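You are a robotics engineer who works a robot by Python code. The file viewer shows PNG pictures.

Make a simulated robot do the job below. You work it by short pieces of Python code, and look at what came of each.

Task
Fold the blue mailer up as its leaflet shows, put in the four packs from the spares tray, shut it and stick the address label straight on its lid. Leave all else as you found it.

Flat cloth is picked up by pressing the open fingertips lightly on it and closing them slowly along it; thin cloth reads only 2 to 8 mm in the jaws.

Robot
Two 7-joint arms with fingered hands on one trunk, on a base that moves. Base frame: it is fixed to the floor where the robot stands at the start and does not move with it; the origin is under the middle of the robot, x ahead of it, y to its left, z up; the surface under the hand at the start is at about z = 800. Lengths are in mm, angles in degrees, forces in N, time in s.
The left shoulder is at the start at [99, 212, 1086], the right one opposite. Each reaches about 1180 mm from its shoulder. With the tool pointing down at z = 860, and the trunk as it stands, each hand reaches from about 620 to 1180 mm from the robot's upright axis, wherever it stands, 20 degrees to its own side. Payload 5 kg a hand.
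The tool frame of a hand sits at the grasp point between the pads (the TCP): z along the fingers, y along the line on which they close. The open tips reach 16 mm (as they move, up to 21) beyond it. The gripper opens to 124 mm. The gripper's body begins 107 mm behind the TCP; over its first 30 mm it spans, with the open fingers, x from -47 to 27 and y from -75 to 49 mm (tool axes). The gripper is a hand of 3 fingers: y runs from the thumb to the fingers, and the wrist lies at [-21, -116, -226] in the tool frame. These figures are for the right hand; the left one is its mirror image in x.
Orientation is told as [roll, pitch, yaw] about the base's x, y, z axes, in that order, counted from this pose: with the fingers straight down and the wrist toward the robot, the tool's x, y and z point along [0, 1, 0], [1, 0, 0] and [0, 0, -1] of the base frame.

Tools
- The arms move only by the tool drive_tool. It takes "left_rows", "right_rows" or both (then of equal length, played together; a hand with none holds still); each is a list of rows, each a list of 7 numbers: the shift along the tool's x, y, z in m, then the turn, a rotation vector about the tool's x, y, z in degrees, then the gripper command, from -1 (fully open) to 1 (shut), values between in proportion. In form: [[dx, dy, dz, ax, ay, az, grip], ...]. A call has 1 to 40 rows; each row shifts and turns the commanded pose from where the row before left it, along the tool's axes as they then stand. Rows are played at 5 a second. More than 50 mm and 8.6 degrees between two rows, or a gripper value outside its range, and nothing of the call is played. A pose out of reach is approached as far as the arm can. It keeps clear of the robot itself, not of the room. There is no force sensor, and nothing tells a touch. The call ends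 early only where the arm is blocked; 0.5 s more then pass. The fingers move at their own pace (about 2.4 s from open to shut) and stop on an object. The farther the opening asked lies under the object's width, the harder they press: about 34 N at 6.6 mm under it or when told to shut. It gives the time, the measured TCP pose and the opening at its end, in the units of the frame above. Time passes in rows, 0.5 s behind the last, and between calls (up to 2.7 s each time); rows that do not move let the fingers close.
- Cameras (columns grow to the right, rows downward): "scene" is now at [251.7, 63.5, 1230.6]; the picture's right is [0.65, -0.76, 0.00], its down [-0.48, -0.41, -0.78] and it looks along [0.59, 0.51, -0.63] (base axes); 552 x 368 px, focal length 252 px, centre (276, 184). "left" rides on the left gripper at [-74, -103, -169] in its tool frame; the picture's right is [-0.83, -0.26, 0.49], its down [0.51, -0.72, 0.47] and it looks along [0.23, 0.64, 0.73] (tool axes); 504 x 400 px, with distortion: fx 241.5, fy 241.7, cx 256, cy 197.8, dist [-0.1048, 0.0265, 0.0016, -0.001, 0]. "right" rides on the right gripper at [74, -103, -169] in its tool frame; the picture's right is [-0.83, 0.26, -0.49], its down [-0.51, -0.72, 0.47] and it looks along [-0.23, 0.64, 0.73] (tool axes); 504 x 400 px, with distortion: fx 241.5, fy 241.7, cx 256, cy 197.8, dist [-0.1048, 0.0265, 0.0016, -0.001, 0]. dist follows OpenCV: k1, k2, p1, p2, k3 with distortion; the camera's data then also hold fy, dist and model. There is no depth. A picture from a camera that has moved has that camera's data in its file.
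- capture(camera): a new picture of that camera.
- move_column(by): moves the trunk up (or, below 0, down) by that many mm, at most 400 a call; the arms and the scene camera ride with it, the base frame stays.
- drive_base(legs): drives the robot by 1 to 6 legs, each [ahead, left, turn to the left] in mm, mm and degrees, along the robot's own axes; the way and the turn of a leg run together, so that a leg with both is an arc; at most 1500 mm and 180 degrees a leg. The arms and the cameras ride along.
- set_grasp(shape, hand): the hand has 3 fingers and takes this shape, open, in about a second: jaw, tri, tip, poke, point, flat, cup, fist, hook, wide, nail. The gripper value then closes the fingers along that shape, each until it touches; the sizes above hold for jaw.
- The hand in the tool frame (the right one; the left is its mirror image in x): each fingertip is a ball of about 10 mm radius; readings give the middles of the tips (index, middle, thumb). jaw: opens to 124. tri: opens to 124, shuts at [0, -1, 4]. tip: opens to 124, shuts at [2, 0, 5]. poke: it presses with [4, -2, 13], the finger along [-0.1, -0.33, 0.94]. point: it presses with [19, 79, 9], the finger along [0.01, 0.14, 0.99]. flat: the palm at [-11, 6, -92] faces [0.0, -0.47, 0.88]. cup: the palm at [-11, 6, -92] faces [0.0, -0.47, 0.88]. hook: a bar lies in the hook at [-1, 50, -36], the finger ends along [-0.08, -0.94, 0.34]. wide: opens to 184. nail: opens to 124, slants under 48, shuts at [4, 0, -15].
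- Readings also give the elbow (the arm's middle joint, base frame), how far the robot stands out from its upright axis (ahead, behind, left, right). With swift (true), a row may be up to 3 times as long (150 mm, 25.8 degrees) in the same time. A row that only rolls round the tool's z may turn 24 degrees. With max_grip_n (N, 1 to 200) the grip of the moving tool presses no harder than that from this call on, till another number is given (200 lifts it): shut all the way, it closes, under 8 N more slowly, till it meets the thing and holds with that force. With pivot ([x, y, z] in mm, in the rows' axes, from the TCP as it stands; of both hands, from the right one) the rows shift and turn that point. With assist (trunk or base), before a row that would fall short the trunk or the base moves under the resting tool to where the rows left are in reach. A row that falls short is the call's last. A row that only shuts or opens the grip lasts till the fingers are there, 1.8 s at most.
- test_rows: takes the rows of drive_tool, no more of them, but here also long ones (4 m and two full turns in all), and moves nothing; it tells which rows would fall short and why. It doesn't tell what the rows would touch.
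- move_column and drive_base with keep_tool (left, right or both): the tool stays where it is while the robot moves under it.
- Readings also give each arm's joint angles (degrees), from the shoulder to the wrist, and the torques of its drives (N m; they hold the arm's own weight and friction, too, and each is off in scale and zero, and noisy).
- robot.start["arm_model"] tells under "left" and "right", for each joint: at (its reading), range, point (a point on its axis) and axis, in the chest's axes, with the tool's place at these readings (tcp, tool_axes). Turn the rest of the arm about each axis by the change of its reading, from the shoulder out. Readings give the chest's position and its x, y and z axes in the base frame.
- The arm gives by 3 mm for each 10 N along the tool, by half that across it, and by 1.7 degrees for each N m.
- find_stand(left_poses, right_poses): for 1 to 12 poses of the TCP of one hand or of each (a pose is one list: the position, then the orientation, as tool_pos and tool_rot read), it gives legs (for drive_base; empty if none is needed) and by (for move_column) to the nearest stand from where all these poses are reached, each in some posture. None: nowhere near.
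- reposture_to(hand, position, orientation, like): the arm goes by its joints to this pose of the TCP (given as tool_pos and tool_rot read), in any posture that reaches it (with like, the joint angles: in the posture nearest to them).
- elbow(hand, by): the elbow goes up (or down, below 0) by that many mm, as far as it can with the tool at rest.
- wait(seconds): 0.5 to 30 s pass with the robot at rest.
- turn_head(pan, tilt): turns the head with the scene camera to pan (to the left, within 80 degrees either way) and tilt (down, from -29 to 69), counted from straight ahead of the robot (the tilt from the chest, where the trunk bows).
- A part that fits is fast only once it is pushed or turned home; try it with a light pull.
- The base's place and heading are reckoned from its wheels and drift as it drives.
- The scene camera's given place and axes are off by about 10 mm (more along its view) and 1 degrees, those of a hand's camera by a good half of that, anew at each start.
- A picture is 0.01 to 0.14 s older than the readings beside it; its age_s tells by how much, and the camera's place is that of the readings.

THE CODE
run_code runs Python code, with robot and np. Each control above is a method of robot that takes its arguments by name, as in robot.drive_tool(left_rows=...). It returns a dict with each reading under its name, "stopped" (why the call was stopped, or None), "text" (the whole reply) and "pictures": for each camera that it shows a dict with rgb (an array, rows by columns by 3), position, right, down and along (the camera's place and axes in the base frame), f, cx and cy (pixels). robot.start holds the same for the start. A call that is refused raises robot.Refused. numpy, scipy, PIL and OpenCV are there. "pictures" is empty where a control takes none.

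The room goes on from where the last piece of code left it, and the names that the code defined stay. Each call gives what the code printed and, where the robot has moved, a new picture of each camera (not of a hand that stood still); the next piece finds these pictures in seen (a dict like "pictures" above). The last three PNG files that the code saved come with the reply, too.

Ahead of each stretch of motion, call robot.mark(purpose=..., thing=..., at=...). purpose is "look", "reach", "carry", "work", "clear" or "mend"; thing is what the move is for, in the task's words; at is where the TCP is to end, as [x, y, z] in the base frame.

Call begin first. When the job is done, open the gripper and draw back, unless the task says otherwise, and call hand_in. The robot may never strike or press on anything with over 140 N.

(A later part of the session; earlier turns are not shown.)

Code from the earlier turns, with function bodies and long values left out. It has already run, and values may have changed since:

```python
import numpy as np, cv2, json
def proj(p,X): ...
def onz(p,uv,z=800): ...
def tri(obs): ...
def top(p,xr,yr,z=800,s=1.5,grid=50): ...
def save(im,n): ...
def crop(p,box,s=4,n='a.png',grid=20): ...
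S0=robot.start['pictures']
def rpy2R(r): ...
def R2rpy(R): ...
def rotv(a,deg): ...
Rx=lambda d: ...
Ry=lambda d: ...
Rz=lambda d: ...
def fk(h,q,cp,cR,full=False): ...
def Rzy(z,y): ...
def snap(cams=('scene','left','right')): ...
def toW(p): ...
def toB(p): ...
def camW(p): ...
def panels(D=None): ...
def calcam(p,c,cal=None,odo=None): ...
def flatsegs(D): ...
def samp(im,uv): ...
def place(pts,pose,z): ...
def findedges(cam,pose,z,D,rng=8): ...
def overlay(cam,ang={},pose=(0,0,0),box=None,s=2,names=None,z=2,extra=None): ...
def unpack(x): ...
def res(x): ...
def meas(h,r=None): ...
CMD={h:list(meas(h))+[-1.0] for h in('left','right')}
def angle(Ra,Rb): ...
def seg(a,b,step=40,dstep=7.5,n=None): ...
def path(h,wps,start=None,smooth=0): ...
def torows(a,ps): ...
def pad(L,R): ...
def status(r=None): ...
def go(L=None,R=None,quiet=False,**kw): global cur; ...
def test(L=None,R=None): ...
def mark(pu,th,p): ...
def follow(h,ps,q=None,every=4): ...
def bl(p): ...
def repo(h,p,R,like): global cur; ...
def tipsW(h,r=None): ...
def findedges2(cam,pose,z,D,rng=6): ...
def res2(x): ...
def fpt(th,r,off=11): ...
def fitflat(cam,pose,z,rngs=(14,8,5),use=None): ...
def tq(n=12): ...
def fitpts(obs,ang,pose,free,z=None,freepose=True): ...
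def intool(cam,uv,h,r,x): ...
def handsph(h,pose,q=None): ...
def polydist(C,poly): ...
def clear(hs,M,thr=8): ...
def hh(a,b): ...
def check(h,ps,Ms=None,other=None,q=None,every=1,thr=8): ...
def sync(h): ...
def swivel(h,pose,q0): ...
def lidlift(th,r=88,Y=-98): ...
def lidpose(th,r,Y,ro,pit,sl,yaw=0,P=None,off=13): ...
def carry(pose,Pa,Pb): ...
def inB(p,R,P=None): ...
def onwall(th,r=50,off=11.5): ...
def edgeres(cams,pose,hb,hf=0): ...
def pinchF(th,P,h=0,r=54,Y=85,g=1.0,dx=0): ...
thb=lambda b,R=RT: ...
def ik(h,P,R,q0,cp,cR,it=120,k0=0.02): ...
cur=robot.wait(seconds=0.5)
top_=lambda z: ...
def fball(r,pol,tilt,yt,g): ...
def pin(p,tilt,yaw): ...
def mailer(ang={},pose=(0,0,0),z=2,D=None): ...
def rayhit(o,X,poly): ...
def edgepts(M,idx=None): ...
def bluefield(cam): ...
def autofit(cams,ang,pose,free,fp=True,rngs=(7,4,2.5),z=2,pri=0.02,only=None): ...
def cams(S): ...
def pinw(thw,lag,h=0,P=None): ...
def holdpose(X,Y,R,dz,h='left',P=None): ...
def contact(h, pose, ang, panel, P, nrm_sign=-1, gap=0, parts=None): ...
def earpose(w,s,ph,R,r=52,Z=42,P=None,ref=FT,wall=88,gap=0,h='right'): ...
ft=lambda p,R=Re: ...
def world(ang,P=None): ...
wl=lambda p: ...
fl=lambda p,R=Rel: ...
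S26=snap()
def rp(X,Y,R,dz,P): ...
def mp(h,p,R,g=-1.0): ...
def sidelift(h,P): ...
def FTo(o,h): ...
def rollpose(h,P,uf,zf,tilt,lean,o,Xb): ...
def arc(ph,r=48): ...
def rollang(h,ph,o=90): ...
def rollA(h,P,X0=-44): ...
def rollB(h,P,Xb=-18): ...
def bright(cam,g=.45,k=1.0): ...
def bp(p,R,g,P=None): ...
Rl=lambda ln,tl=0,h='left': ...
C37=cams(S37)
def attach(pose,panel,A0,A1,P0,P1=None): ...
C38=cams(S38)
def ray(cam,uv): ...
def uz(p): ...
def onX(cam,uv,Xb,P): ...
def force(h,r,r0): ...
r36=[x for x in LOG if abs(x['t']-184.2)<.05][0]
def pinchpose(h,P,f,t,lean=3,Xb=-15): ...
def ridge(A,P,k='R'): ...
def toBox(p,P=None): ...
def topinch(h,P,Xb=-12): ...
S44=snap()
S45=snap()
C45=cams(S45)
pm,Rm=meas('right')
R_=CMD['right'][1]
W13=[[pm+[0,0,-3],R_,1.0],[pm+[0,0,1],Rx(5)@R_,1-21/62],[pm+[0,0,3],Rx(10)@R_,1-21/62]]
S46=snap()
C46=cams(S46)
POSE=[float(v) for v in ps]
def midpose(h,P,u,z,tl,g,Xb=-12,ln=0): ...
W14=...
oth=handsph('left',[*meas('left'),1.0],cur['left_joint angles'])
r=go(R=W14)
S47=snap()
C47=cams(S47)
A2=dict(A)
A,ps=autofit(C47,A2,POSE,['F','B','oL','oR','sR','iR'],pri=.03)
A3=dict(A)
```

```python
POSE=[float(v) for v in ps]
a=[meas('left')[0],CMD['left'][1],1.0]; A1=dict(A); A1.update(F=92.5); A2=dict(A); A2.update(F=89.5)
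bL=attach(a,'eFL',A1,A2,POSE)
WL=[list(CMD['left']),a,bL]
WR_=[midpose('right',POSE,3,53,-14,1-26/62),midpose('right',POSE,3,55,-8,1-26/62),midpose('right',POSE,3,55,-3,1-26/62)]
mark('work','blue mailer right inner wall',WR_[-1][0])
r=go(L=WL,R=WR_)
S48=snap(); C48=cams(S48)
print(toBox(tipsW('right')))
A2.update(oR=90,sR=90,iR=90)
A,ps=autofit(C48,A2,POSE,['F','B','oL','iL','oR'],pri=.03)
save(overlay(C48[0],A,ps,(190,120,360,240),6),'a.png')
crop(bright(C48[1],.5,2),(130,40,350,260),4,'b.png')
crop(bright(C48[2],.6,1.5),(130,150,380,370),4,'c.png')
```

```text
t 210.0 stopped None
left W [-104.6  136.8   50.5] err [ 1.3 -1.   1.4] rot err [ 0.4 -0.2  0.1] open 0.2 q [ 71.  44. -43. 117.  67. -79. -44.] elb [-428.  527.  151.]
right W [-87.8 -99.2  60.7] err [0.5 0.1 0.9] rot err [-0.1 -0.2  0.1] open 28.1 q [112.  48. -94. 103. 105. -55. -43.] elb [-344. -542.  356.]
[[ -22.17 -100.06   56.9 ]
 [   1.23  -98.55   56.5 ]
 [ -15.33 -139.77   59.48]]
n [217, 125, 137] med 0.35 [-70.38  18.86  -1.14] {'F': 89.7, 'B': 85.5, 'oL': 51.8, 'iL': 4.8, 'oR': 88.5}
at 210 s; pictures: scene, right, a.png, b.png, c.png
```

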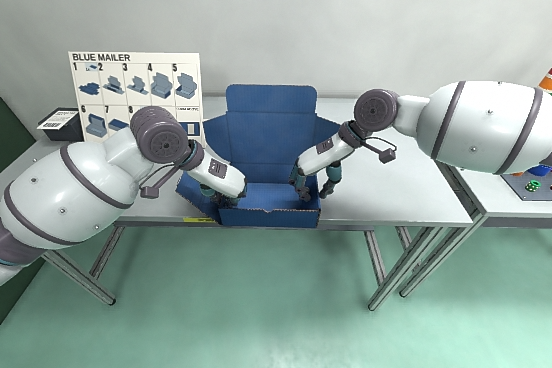

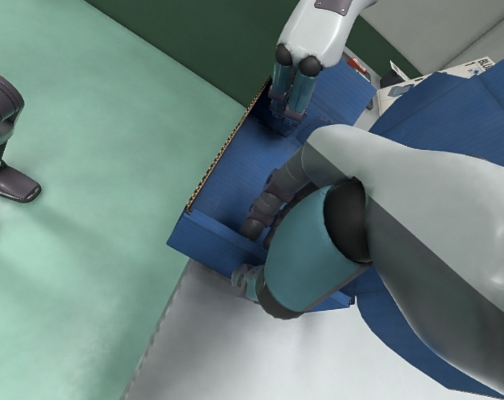

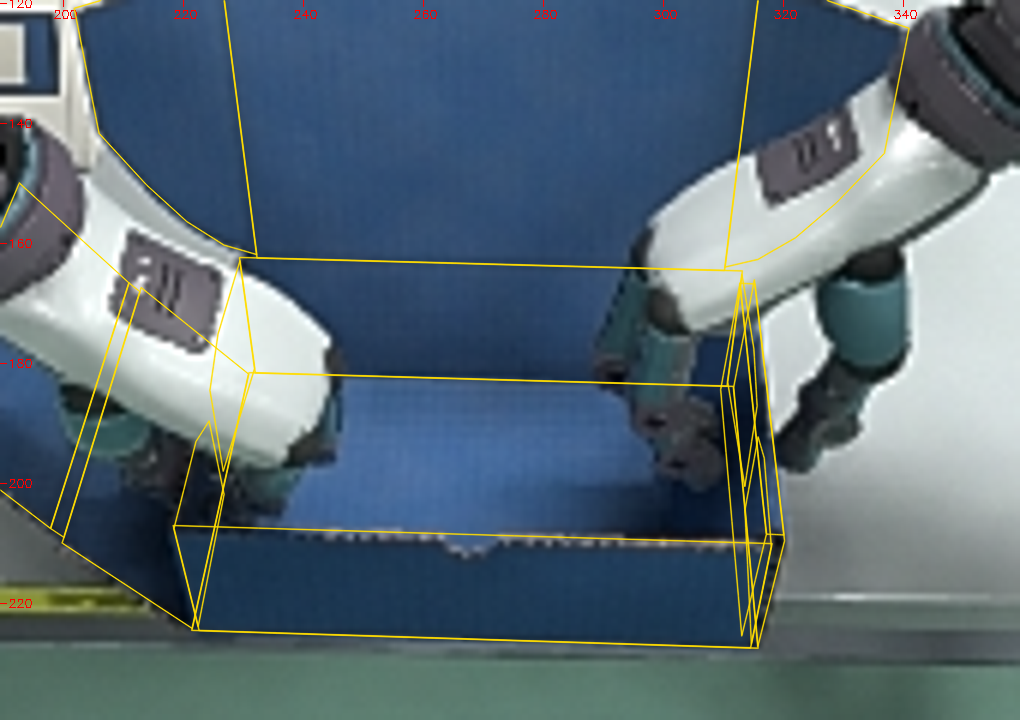

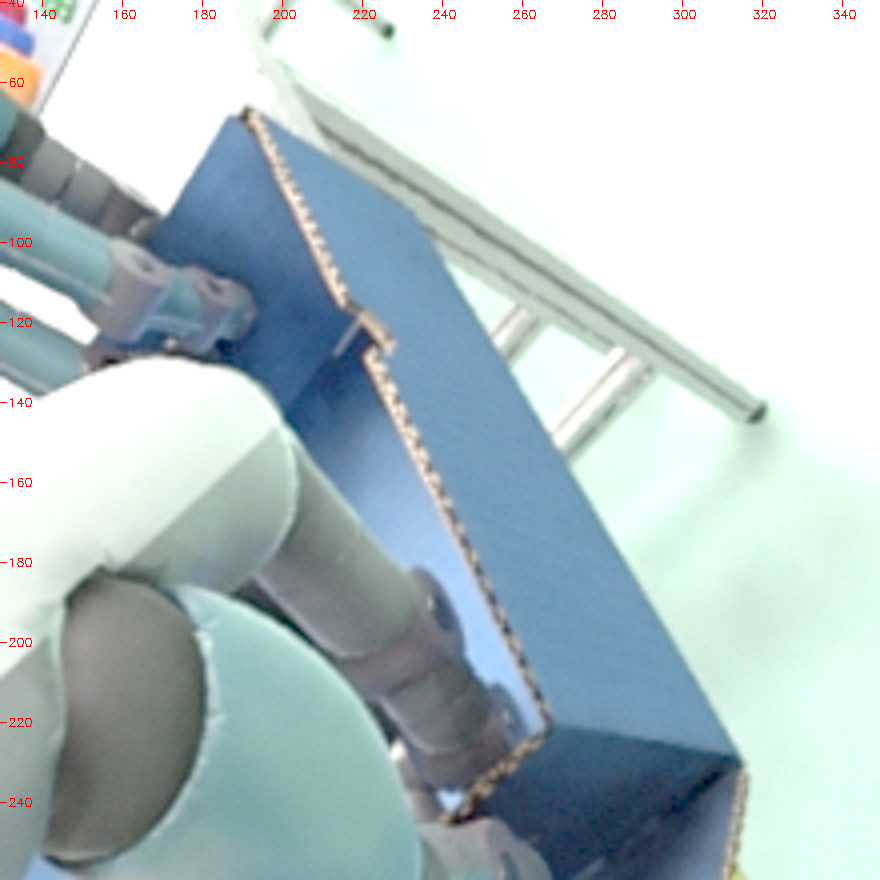

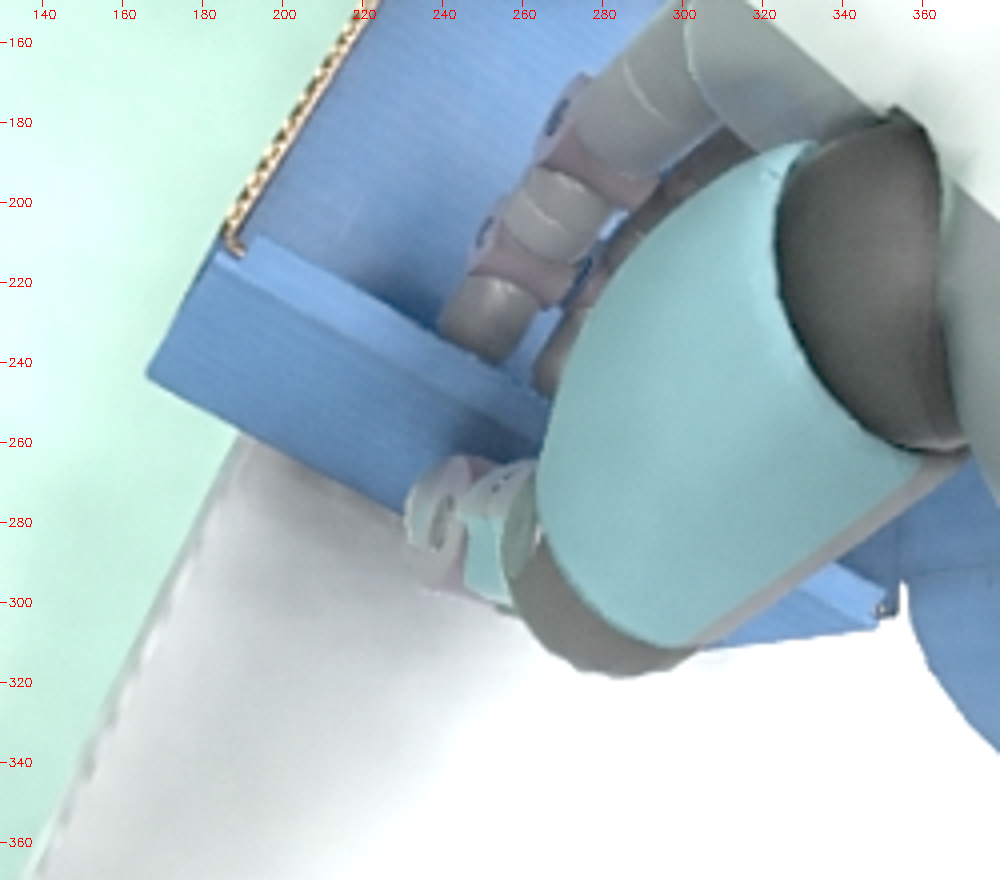

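```python
POSE=[float(v) for v in ps]
W15=[midpose('right',POSE,u,z,tl,g) for u,z,tl,g in [(9,48,0,1-35/62),(15,37,3,1-42/62),(16,26,5,1-42/62),(13,24,5,1-33/62),(9.5,23,5,1-24/62),(6,22,5,1-16/62),(4,21,5,1-8/62),(4,21,5,1.0)]]
mark('work','blue mailer right inner wall',W15[-1][0])
r=go(R=W15)
S49=snap(); C49=cams(S49)
print(toBox(tipsW('right')),r['right_fingertips'],force('right',r,r36).round(0))
A,ps=autofit(C49,A,POSE,['F','B','oR'],pri=.03)
print(toBox(tipsW('right'),ps))
crop(bright(C49[1],.45,3),(170,60,250,170),9,'a.png',grid=10)
crop(bright(C49[0],.5,2),(285,155,330,230),12,'b.png',grid=10)
crop(bright(C49[2],.6,1.5),(130,150,400,370),4,'c.png')
```

```text
t 212.9 stopped None
left W [-104.5  136.9   50. ] err [ 1.4 -1.   0.9] rot err [ 0.4 -0.1  0.1] open 0.2 q [ 71.  44. -43. 117.  67. -79. -44.] elb [-429.  531.  148.]
right W [ -88.6 -102.3   24.9] err [-0.4 -2.  -0.9] rot err [-0.1  0.1 -0.1] open 24.1 q [107.  50. -92. 101. 111. -49. -51.] elb [-365. -556.  321.]
[[ -23.7  -103.51   23.35]
 [   0.1  -100.75   23.64]
 [ -17.43 -133.27   22.69]] [[7.9, 17.8, 3.1], [-15.9, 20.6, 3.0], [1.6, -11.9, 1.2]] [-1. -7. -1.]
n [210, 125, 123] med 0.33 [-70.54  20.87  -1.06] {'F': 89.3, 'B': 85.9, 'oR': 87.7}
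[[ -23.65 -105.49   23.35]
 [   0.15 -102.77   23.64]
 [ -17.43 -135.26   22.69]]
at 213 s; pictures: scene, right, a.png, b.png, c.png
```

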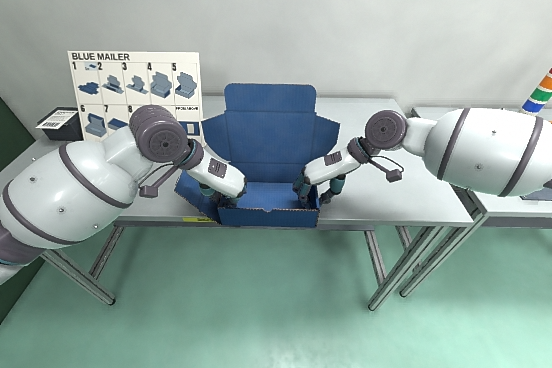

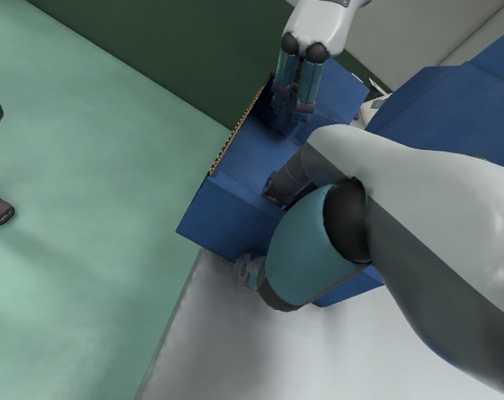

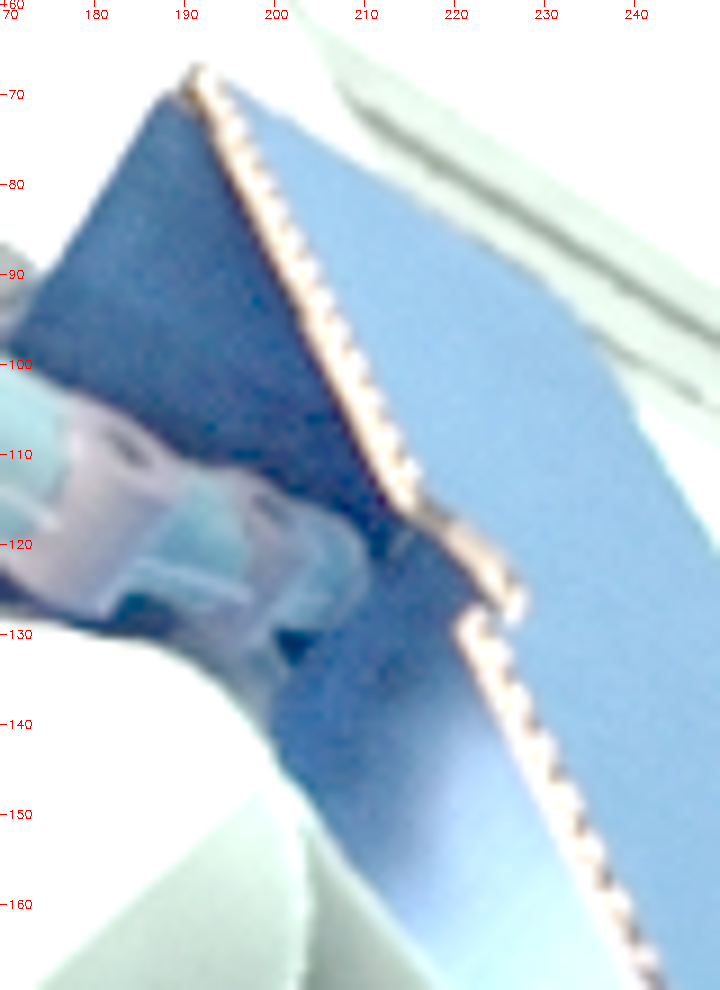

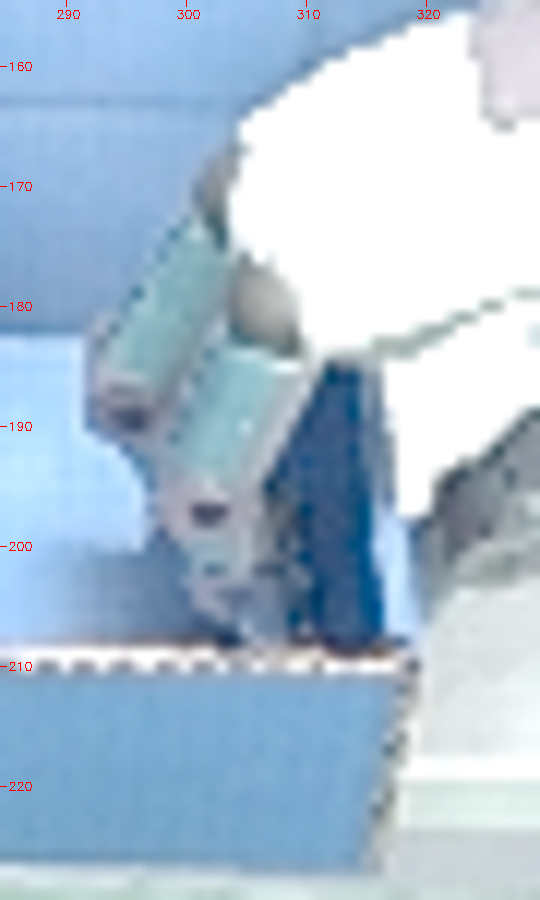

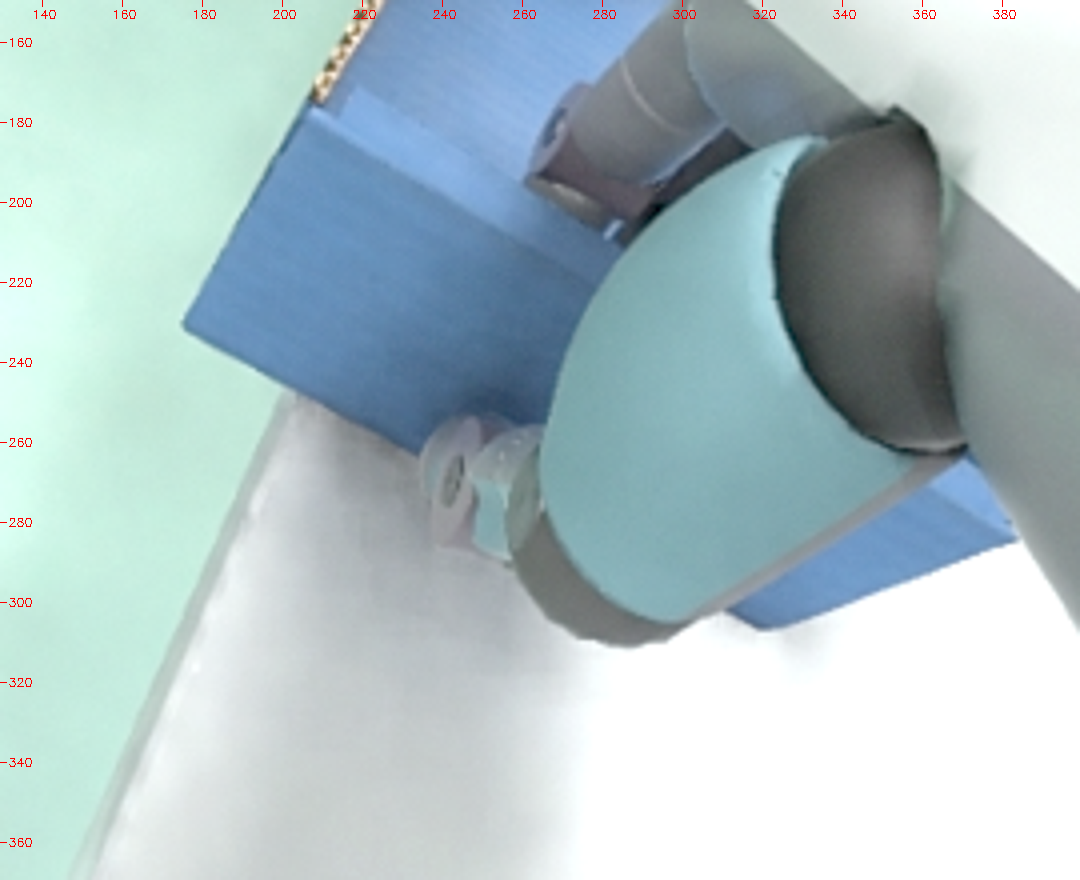

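```python
POSE=[float(v) for v in ps]
for z in (2,4,6): print(z,toBox(onz(C49[1],[(213.7,119.8)],z)[0]).round(1))
print('S48',[toBox(onz(C48[1],[(213,128),(218.5,120)],z),[-70.38,18.86,-1.14]).round(0) for z in (4,8)])
r=robot.wait(seconds=0.5); cur=r; status(); print(r['right_fingertips'])
# slots and tabs seen from close by (earlier pictures)
crop(bright(C37[1],.6,1.5),(250,260,400,345),8,'a.png',grid=10)
crop(C38[1],(320,260,470,360),8,'b.png',grid=10)
for uv in [(264.5,331),(290,317.5),(292,322.5)]: print('slot',toBox(onz(C37[1],[uv],3.5)[0],[-67.94,9.44,3.22]).round(1))
```

```text
2 [ -29.5 -114.9    2. ]
4 [ -30.8 -111.9    4. ]
6 [ -32.1 -108.9    6. ]
S48 [array([[ -22., -101.,    4.],
       [ -37., -102.,    4.]]), array([[-25., -95.,   8.],
       [-40., -96.,   8.]])]
t 214.1 stopped None
left W [-105.2  136.7   50.3] err [ 0.8 -1.1  1.2] rot err [ 0.4 -0.2 -0.1] open 0.2 q [ 71.  44. -43. 117.  67. -79. -44.] elb [-429.  531.  148.]
right W [ -88.4 -102.7   24.8] err [-0.2 -2.4 -1. ] rot err [-0.2  0.   0. ] open 14.5 q [107.  50. -92. 101. 111. -49. -52.] elb [-365. -556.  321.]
[[7.9, 14.6, 3.8], [-15.8, 15.7, 3.5], [-0.7, -9.2, 0.9]]
slot [ 57.2 116.1   3.5]
slot [ 25.6 115.6   3.5]
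slot [ 25.3 120.1   3.5]
at 214 s; pictures: scene, right, a.png, b.png
```

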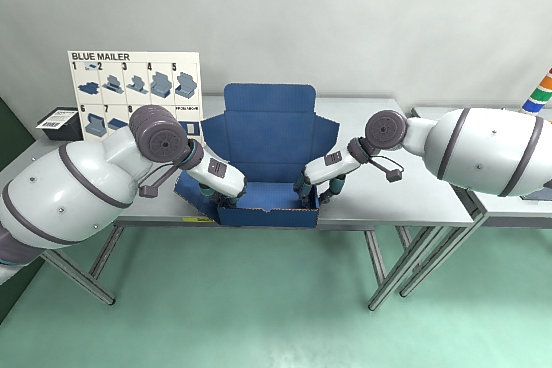

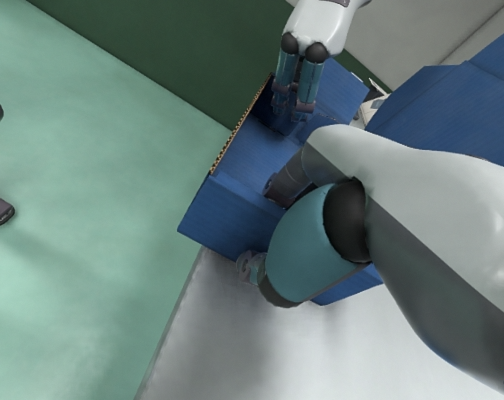

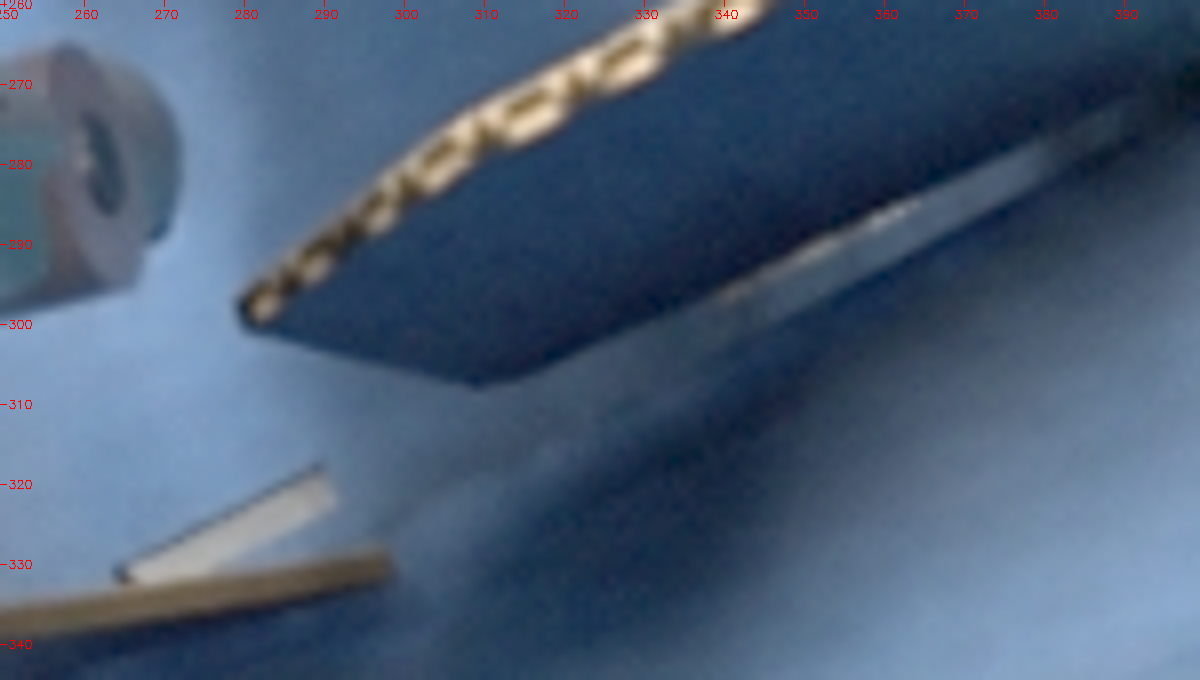

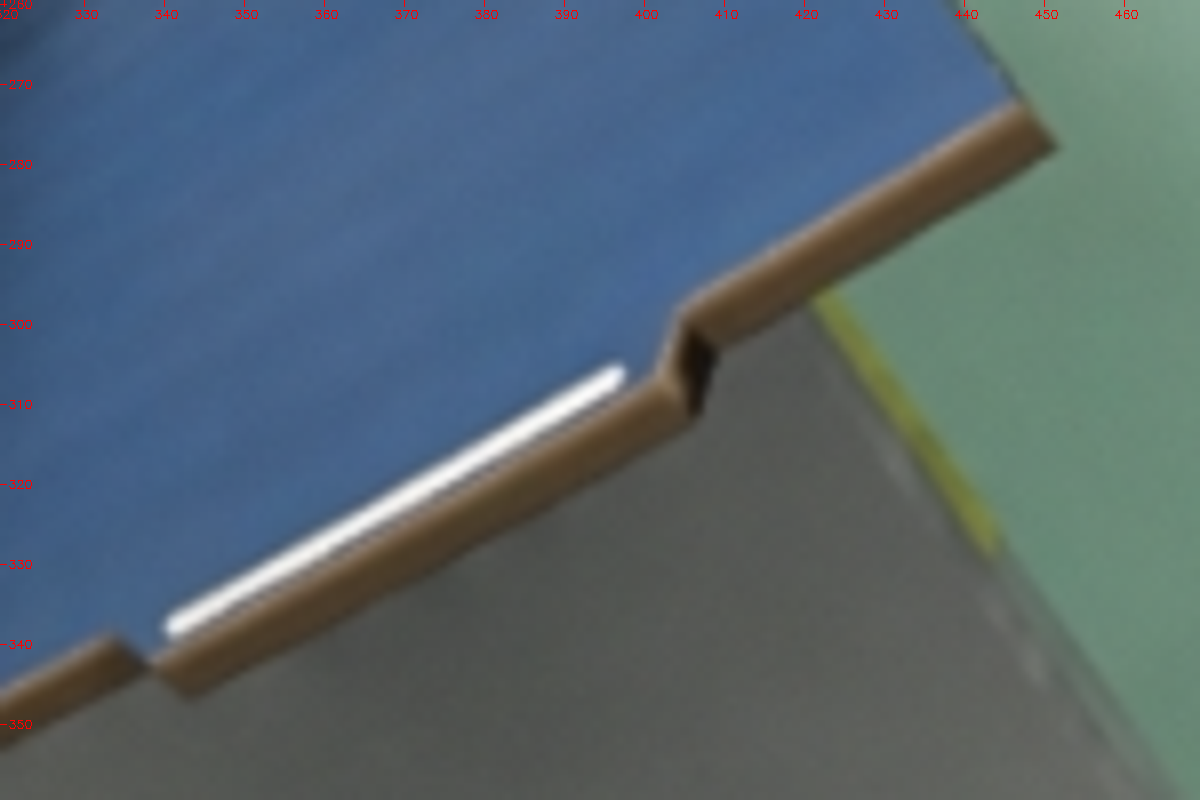

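```python
S50=snap(); C50=cams(S50)
save(np.hstack([crop(bright(C49[1],.45,3),(180,60,240,150),9,None,grid=10),crop(bright(C50[1],.45,3),(180,60,240,150),9,None,grid=10)]),'a.png')
save(np.hstack([crop(bright(C49[2],.6,1.5),(195,160,245,200),12,None,grid=10),crop(bright(C50[2],.6,1.5),(195,160,245,200),12,None,grid=10)]),'b.png')
print(toBox(tipsW('right')))
```

```text
[[ -23.49 -109.01   22.24]
 [   0.21 -107.96   22.63]
 [ -14.91 -132.98   23.13]]
at 214 s; pictures: a.png, b.png
```

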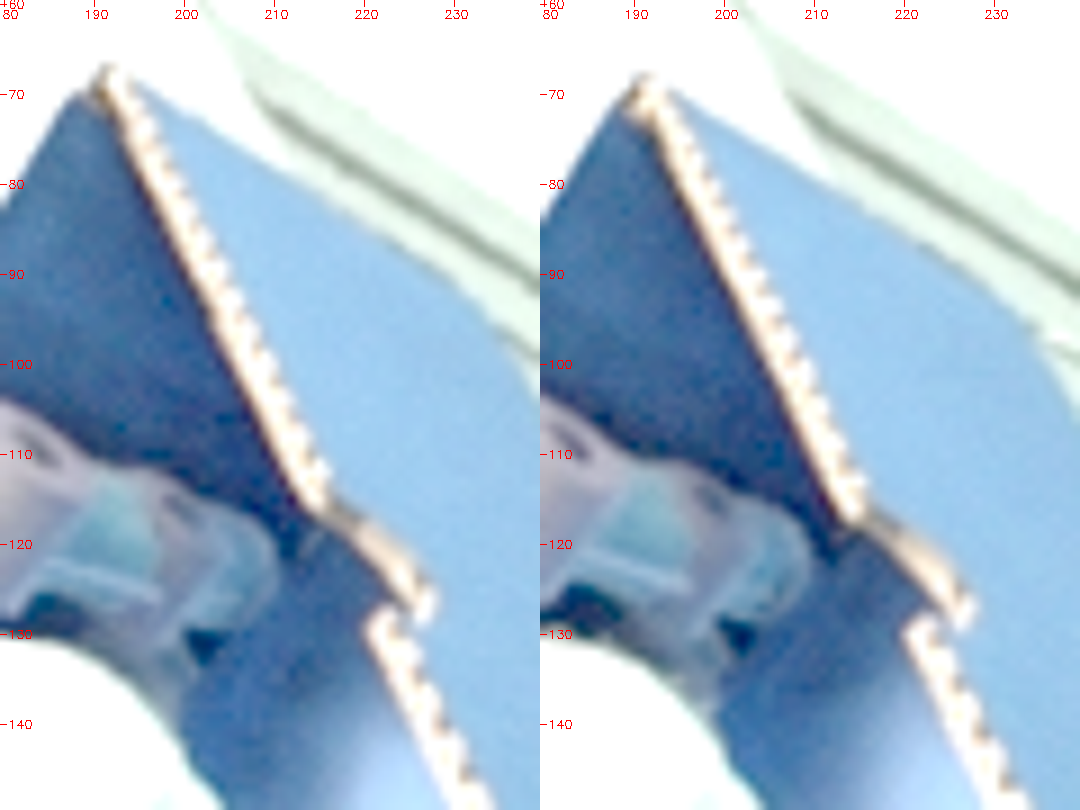

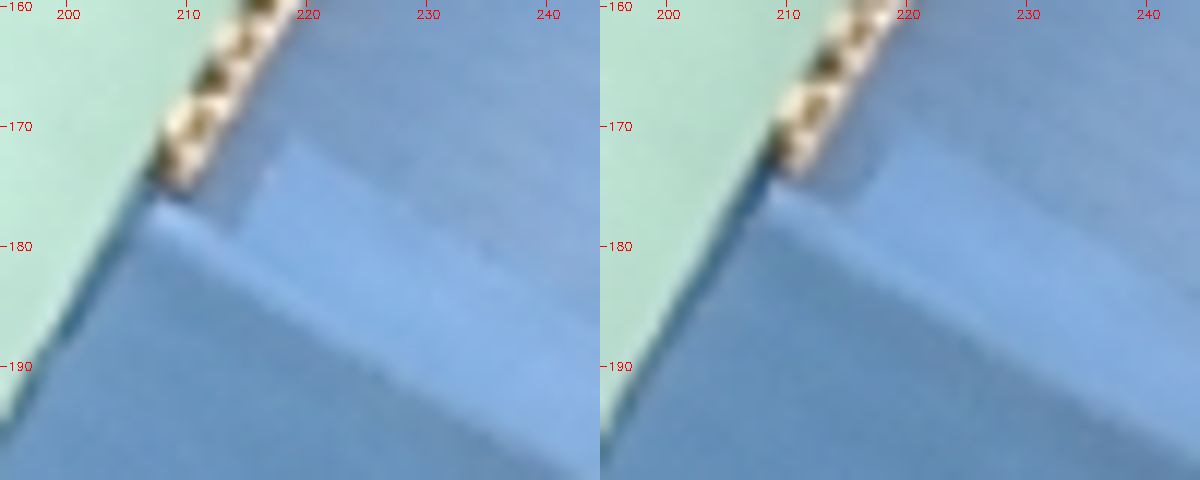

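```python
W16=[midpose('right',POSE,u,z,tl,g) for u,z,tl,g in [(3,17,0,1.0),(3,13,-6,1.0),(3,13,-6,1.0),(3,21,-5,1-12/62),(3,22,-4,1-24/62),(3,23,-3,1-34/62),(3,38,-2,1-34/62),(3,54,0,1-34/62)]]
mark('work','blue mailer right inner wall',W16[-1][0])
r=go(R=W16)
S51=snap(); C51=cams(S51)
print(toBox(tipsW('right')),r['right_fingertips'])
A,ps=autofit(C51,A,POSE,['F','B','oR'],pri=.03)
crop(bright(C51[1],.45,3),(160,60,250,170),9,'a.png',grid=10)
crop(bright(C51[0],.5,2),(285,155,330,230),12,'b.png',grid=10)
crop(bright(C51[2],.6,1.5),(130,150,400,370),4,'c.png')
```

```text
t 216.2 stopped None
left W [-103.7  136.4   48.8] err [ 2.2 -1.4 -0.3] rot err [ 0.4 -0.3  0.1] open 0.2 q [ 71.  44. -43. 117.  67. -79. -44.] elb [-430.  532.  148.]
right W [-88.8 -98.7  58.7] err [-0.6  0.3 -0.1] rot err [ 0.1 -0.2  0.1] open 39.7 q [112.  49. -93. 103. 108. -53. -45.] elb [-354. -549.  349.]
[[ -24.6   -86.54   54.03]
 [  -1.3   -88.12   54.81]
 [ -15.54 -148.14   56.45]] [[8.5, 33.3, 4.7], [-14.8, 31.7, 4.0], [-0.5, -28.3, 2.2]]
n [213, 121, 131] med 0.49 [-69.41  21.96  -0.83] {'F': 89.4, 'B': 85.8, 'oR': 87.4}
at 216 s; pictures: scene, right, a.png, b.png, c.png
```

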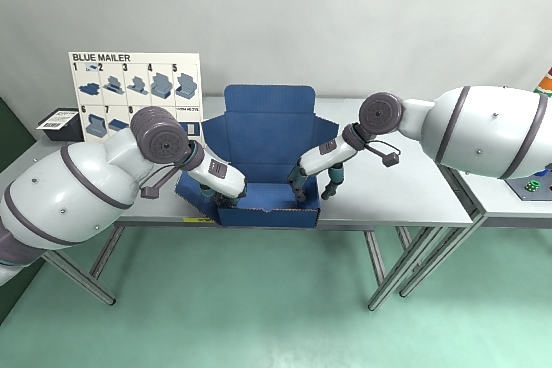

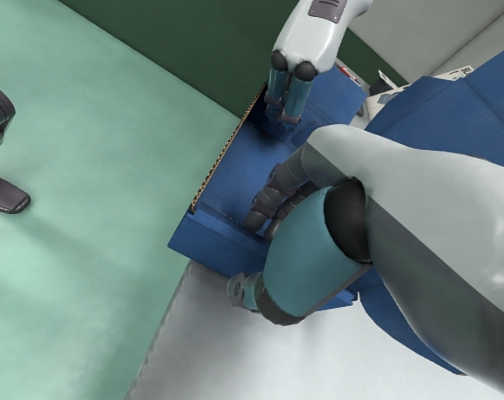

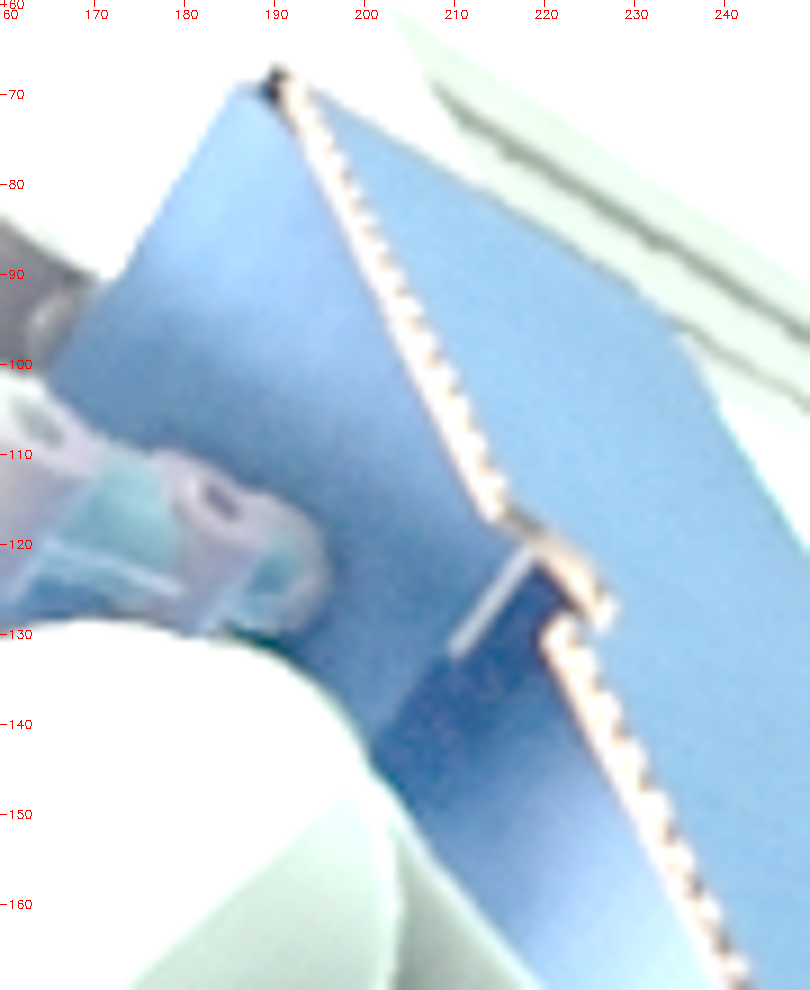

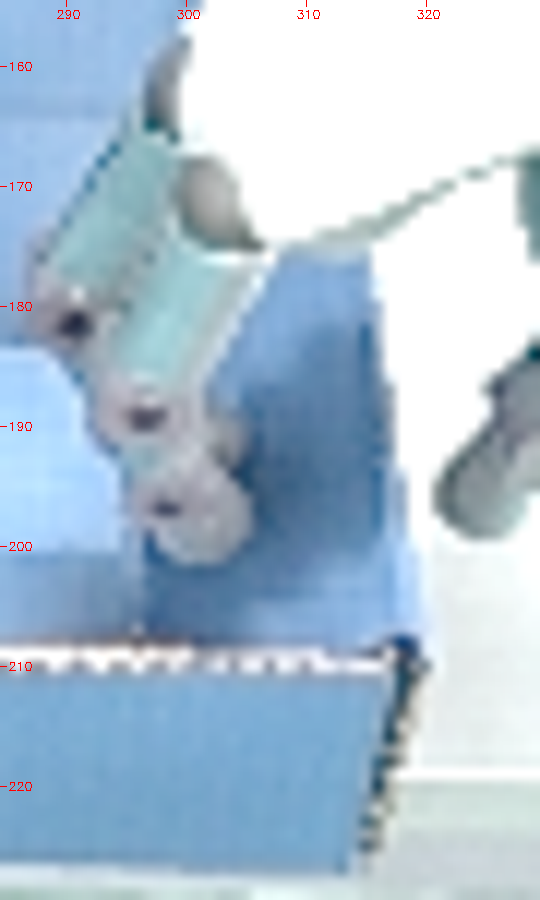

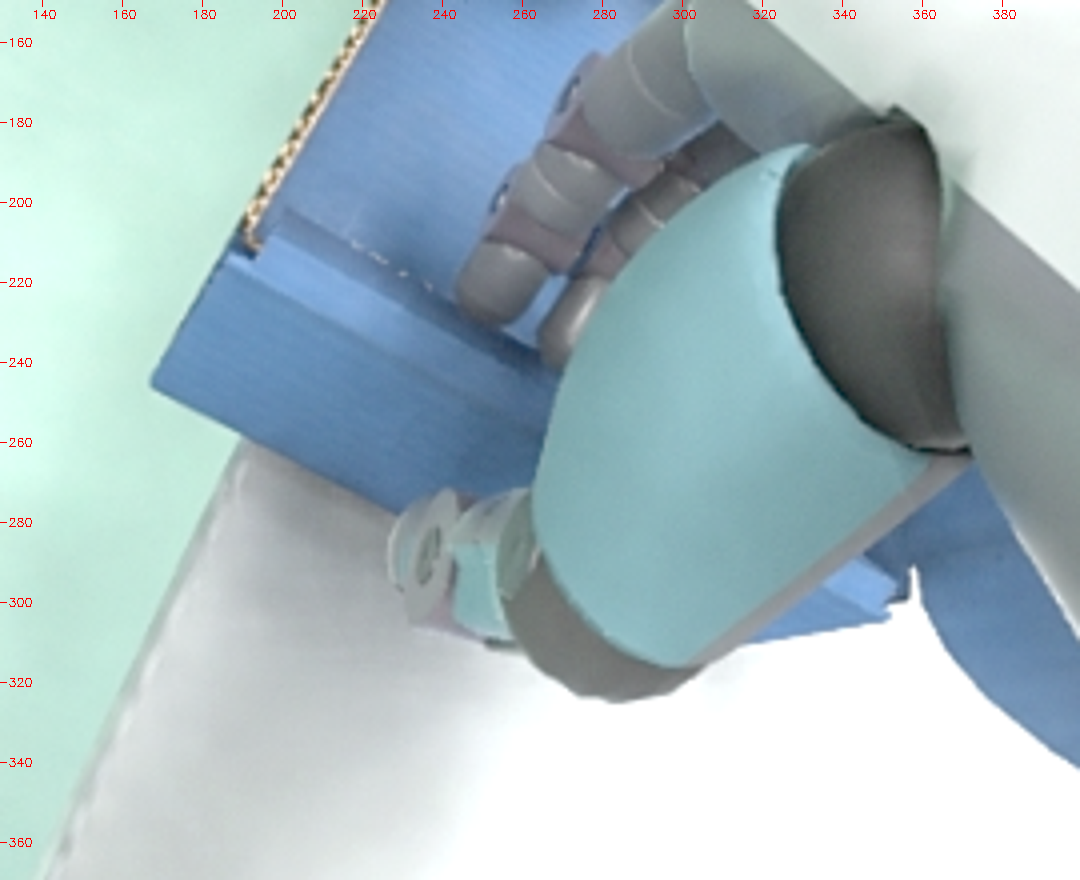

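```python
def onY(cam,uv,Yb,P):
    d=ray(cam,uv); o=toBox(cam['position'],P); d=d@Rz(P[2]); return o+d*((Yb-o[1])/d[:,1])[:,None]
def sil(cam,rows,x0,x1):
    g=cam['rgb'].astype(float)[...,0]**2.2; out=[]
    for y in rows:
        v=g[y,x0(y):x1(y)]; hi=np.median(v[:3]); lo=np.median(v[-3:]); out.append((x0(y)-.5+np.clip((v-lo)/(hi-lo),0,1).sum(),y))
    return np.array(out)
ST={'45':(C45,[-68.9,17.4,-1.2]),'47':(C47,[-71.5,20.4,-.66]),'48':(C48,[-70.4,18.9,-1.14]),'49':(C49,[-70.5,20.9,-1.06]),'50':(C50,[-70.5,20.9,-1.06]),'51':(C51,[-69.4,22,-.83])}
for k,(C,P) in ST.items():
    uv=sil(C[1],range(78,88),lambda y:int(182-(y-78)*.68)-8,lambda y:int(182-(y-78)*.68)+9)
    p=onY(C[1],uv,-115,P); print(k,uv.mean(0).round(1),p.mean(0).round(1))
ims=[];im2=[]
for k,bx,bb in [('47',(178,203),(325,280)),('48',(178,198),(322,280)),('49',(198,160),(350,255)),('50',(198,160),(350,255)),('51',(182,198),(325,278))]:
    C=ST[k][0]; ims.append(crop(bright(C[2],.8,1.8),(bx[0],bx[1],bx[0]+32,bx[1]+32),9,None,grid=10)); im2.append(crop(bright(C[2],.8,1.8),(bb[0],bb[1],bb[0]+36,bb[1]+36),8,None,grid=10))
save(np.vstack([np.hstack(ims),np.hstack(im2)]),'a.png')
```

```text
45 [179.7  82.5] [ -58.9 -115.    81.6]
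47 [177.4  82.5] [ -51.6 -115.    79. ]
48 [176.9  82.5] [ -52.9 -115.    81.3]
49 [178.2  82.5] [ -54.7 -115.    79.2]
50 [178.9  82.5] [ -56.8 -115.    78. ]
51 [176.1  82.5] [ -54.5 -115.    83.4]
at 216 s; pictures: a.png
```

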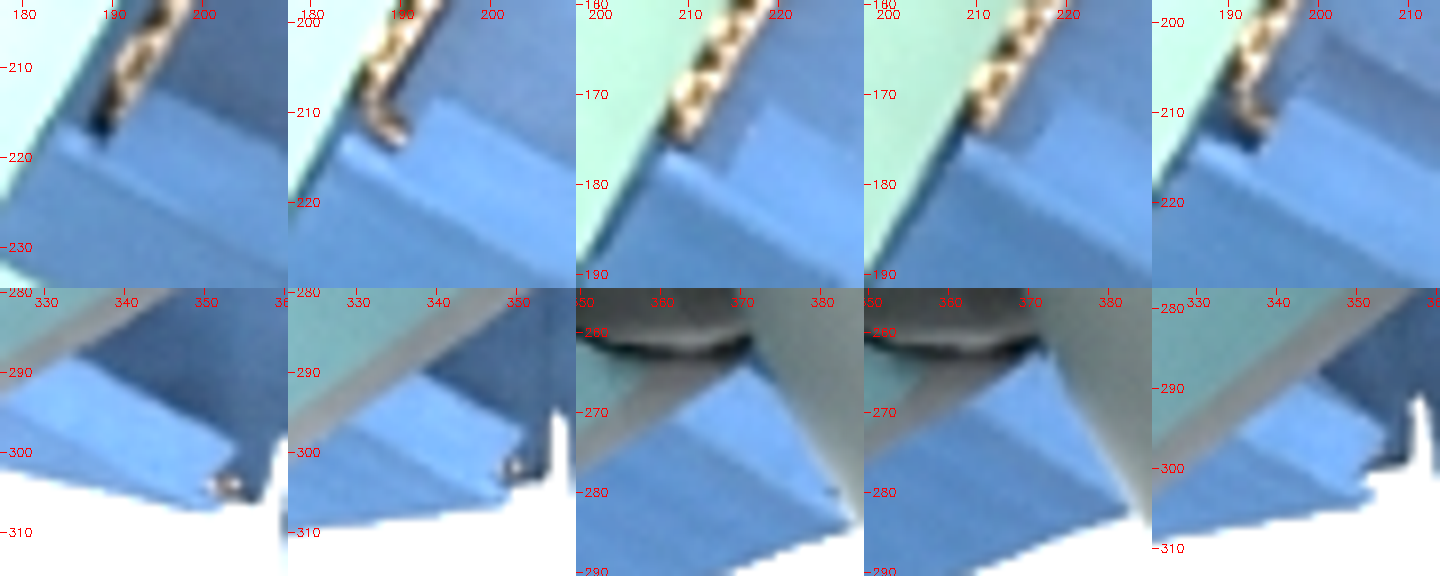

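```python
names=[k for k in globals() if k[0]=='S' and k[1:].isdigit()]
best=[]
for k in names:
    S=globals()[k]
    if not isinstance(S,dict): continue
    for c in S:
        try: cam=calcam(S[c],c)
        except Exception: continue
        p=np.array([265,300,165.]); d=p-cam['position']; dist=np.linalg.norm(d)
        if d@cam['along']/dist>.6:
            uv=proj(cam,p); best.append((round(dist),k,c,np.round(uv).ravel()))
best.sort(key=lambda x:x[0]); print(best[:14])
```

```text
[(473, 'S0', 'left', array([294.,  86.])), (539, 'S2', 'right', array([176.,   9.])), (541, 'S27', 'right', array([451., 161.])), (541, 'S28', 'right', array([450., 161.])), (544, 'S26', 'right', array([452., 160.])), (555, 'S30', 'left', array([162., 401.])), (568, 'S5', 'right', array([92., 96.])), (572, 'S18', 'right', array([109., 325.])), (586, 'S30', 'right', array([490., 196.])), (589, 'S29', 'right', array([486., 194.])), (591, 'S16', 'right', array([110., 325.])), (591, 'S17', 'right', array([110., 326.])), (603, 'S6', 'right', array([103., 100.])), (608, 'S23', 'right', array([ 69., 137.]))]
at 216 s; pictures: none, as the robot has not moved
```

```python
cam=calcam(S0['left'],'left')
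def rect(cam,O,U,V,w,h,s=3):
    g=np.stack(np.meshgrid(np.arange(0,w,1/s),np.arange(0,h,1/s)),-1); X=O+g[...,:1]*U+g[...,1:]*V
    uv=proj(cam,X.reshape(-1,3)).reshape(*g.shape[:2],2).astype(np.float32)
    return cv2.remap(cam['rgb'],uv[...,0],uv[...,1],cv2.INTER_CUBIC)
LO=np.array([323,671,267.]); LU=np.array([0,-1,0.]); LV=np.array([178-323,10,-267.]); LV/=np.linalg.norm(LV)
save(rect(cam,LO+[0,20,0],LU,LV,460,310,3),'a.png')
st=[rect(calcam(S['scene'],'scene'),LO+[0,20,0],LU,LV,460,310,3).astype(float) for S in (S44,S45,S46,S47,S48,S49,S50,S51)]
save(np.median(st,0).astype(np.uint8),'b.png')
save(rect(calcam(S26['left'],'left'),LO+[0,20,0],LU,LV,460,310,3),'c.png')
```

```text
at 216 s; pictures: a.png, b.png, c.png
```

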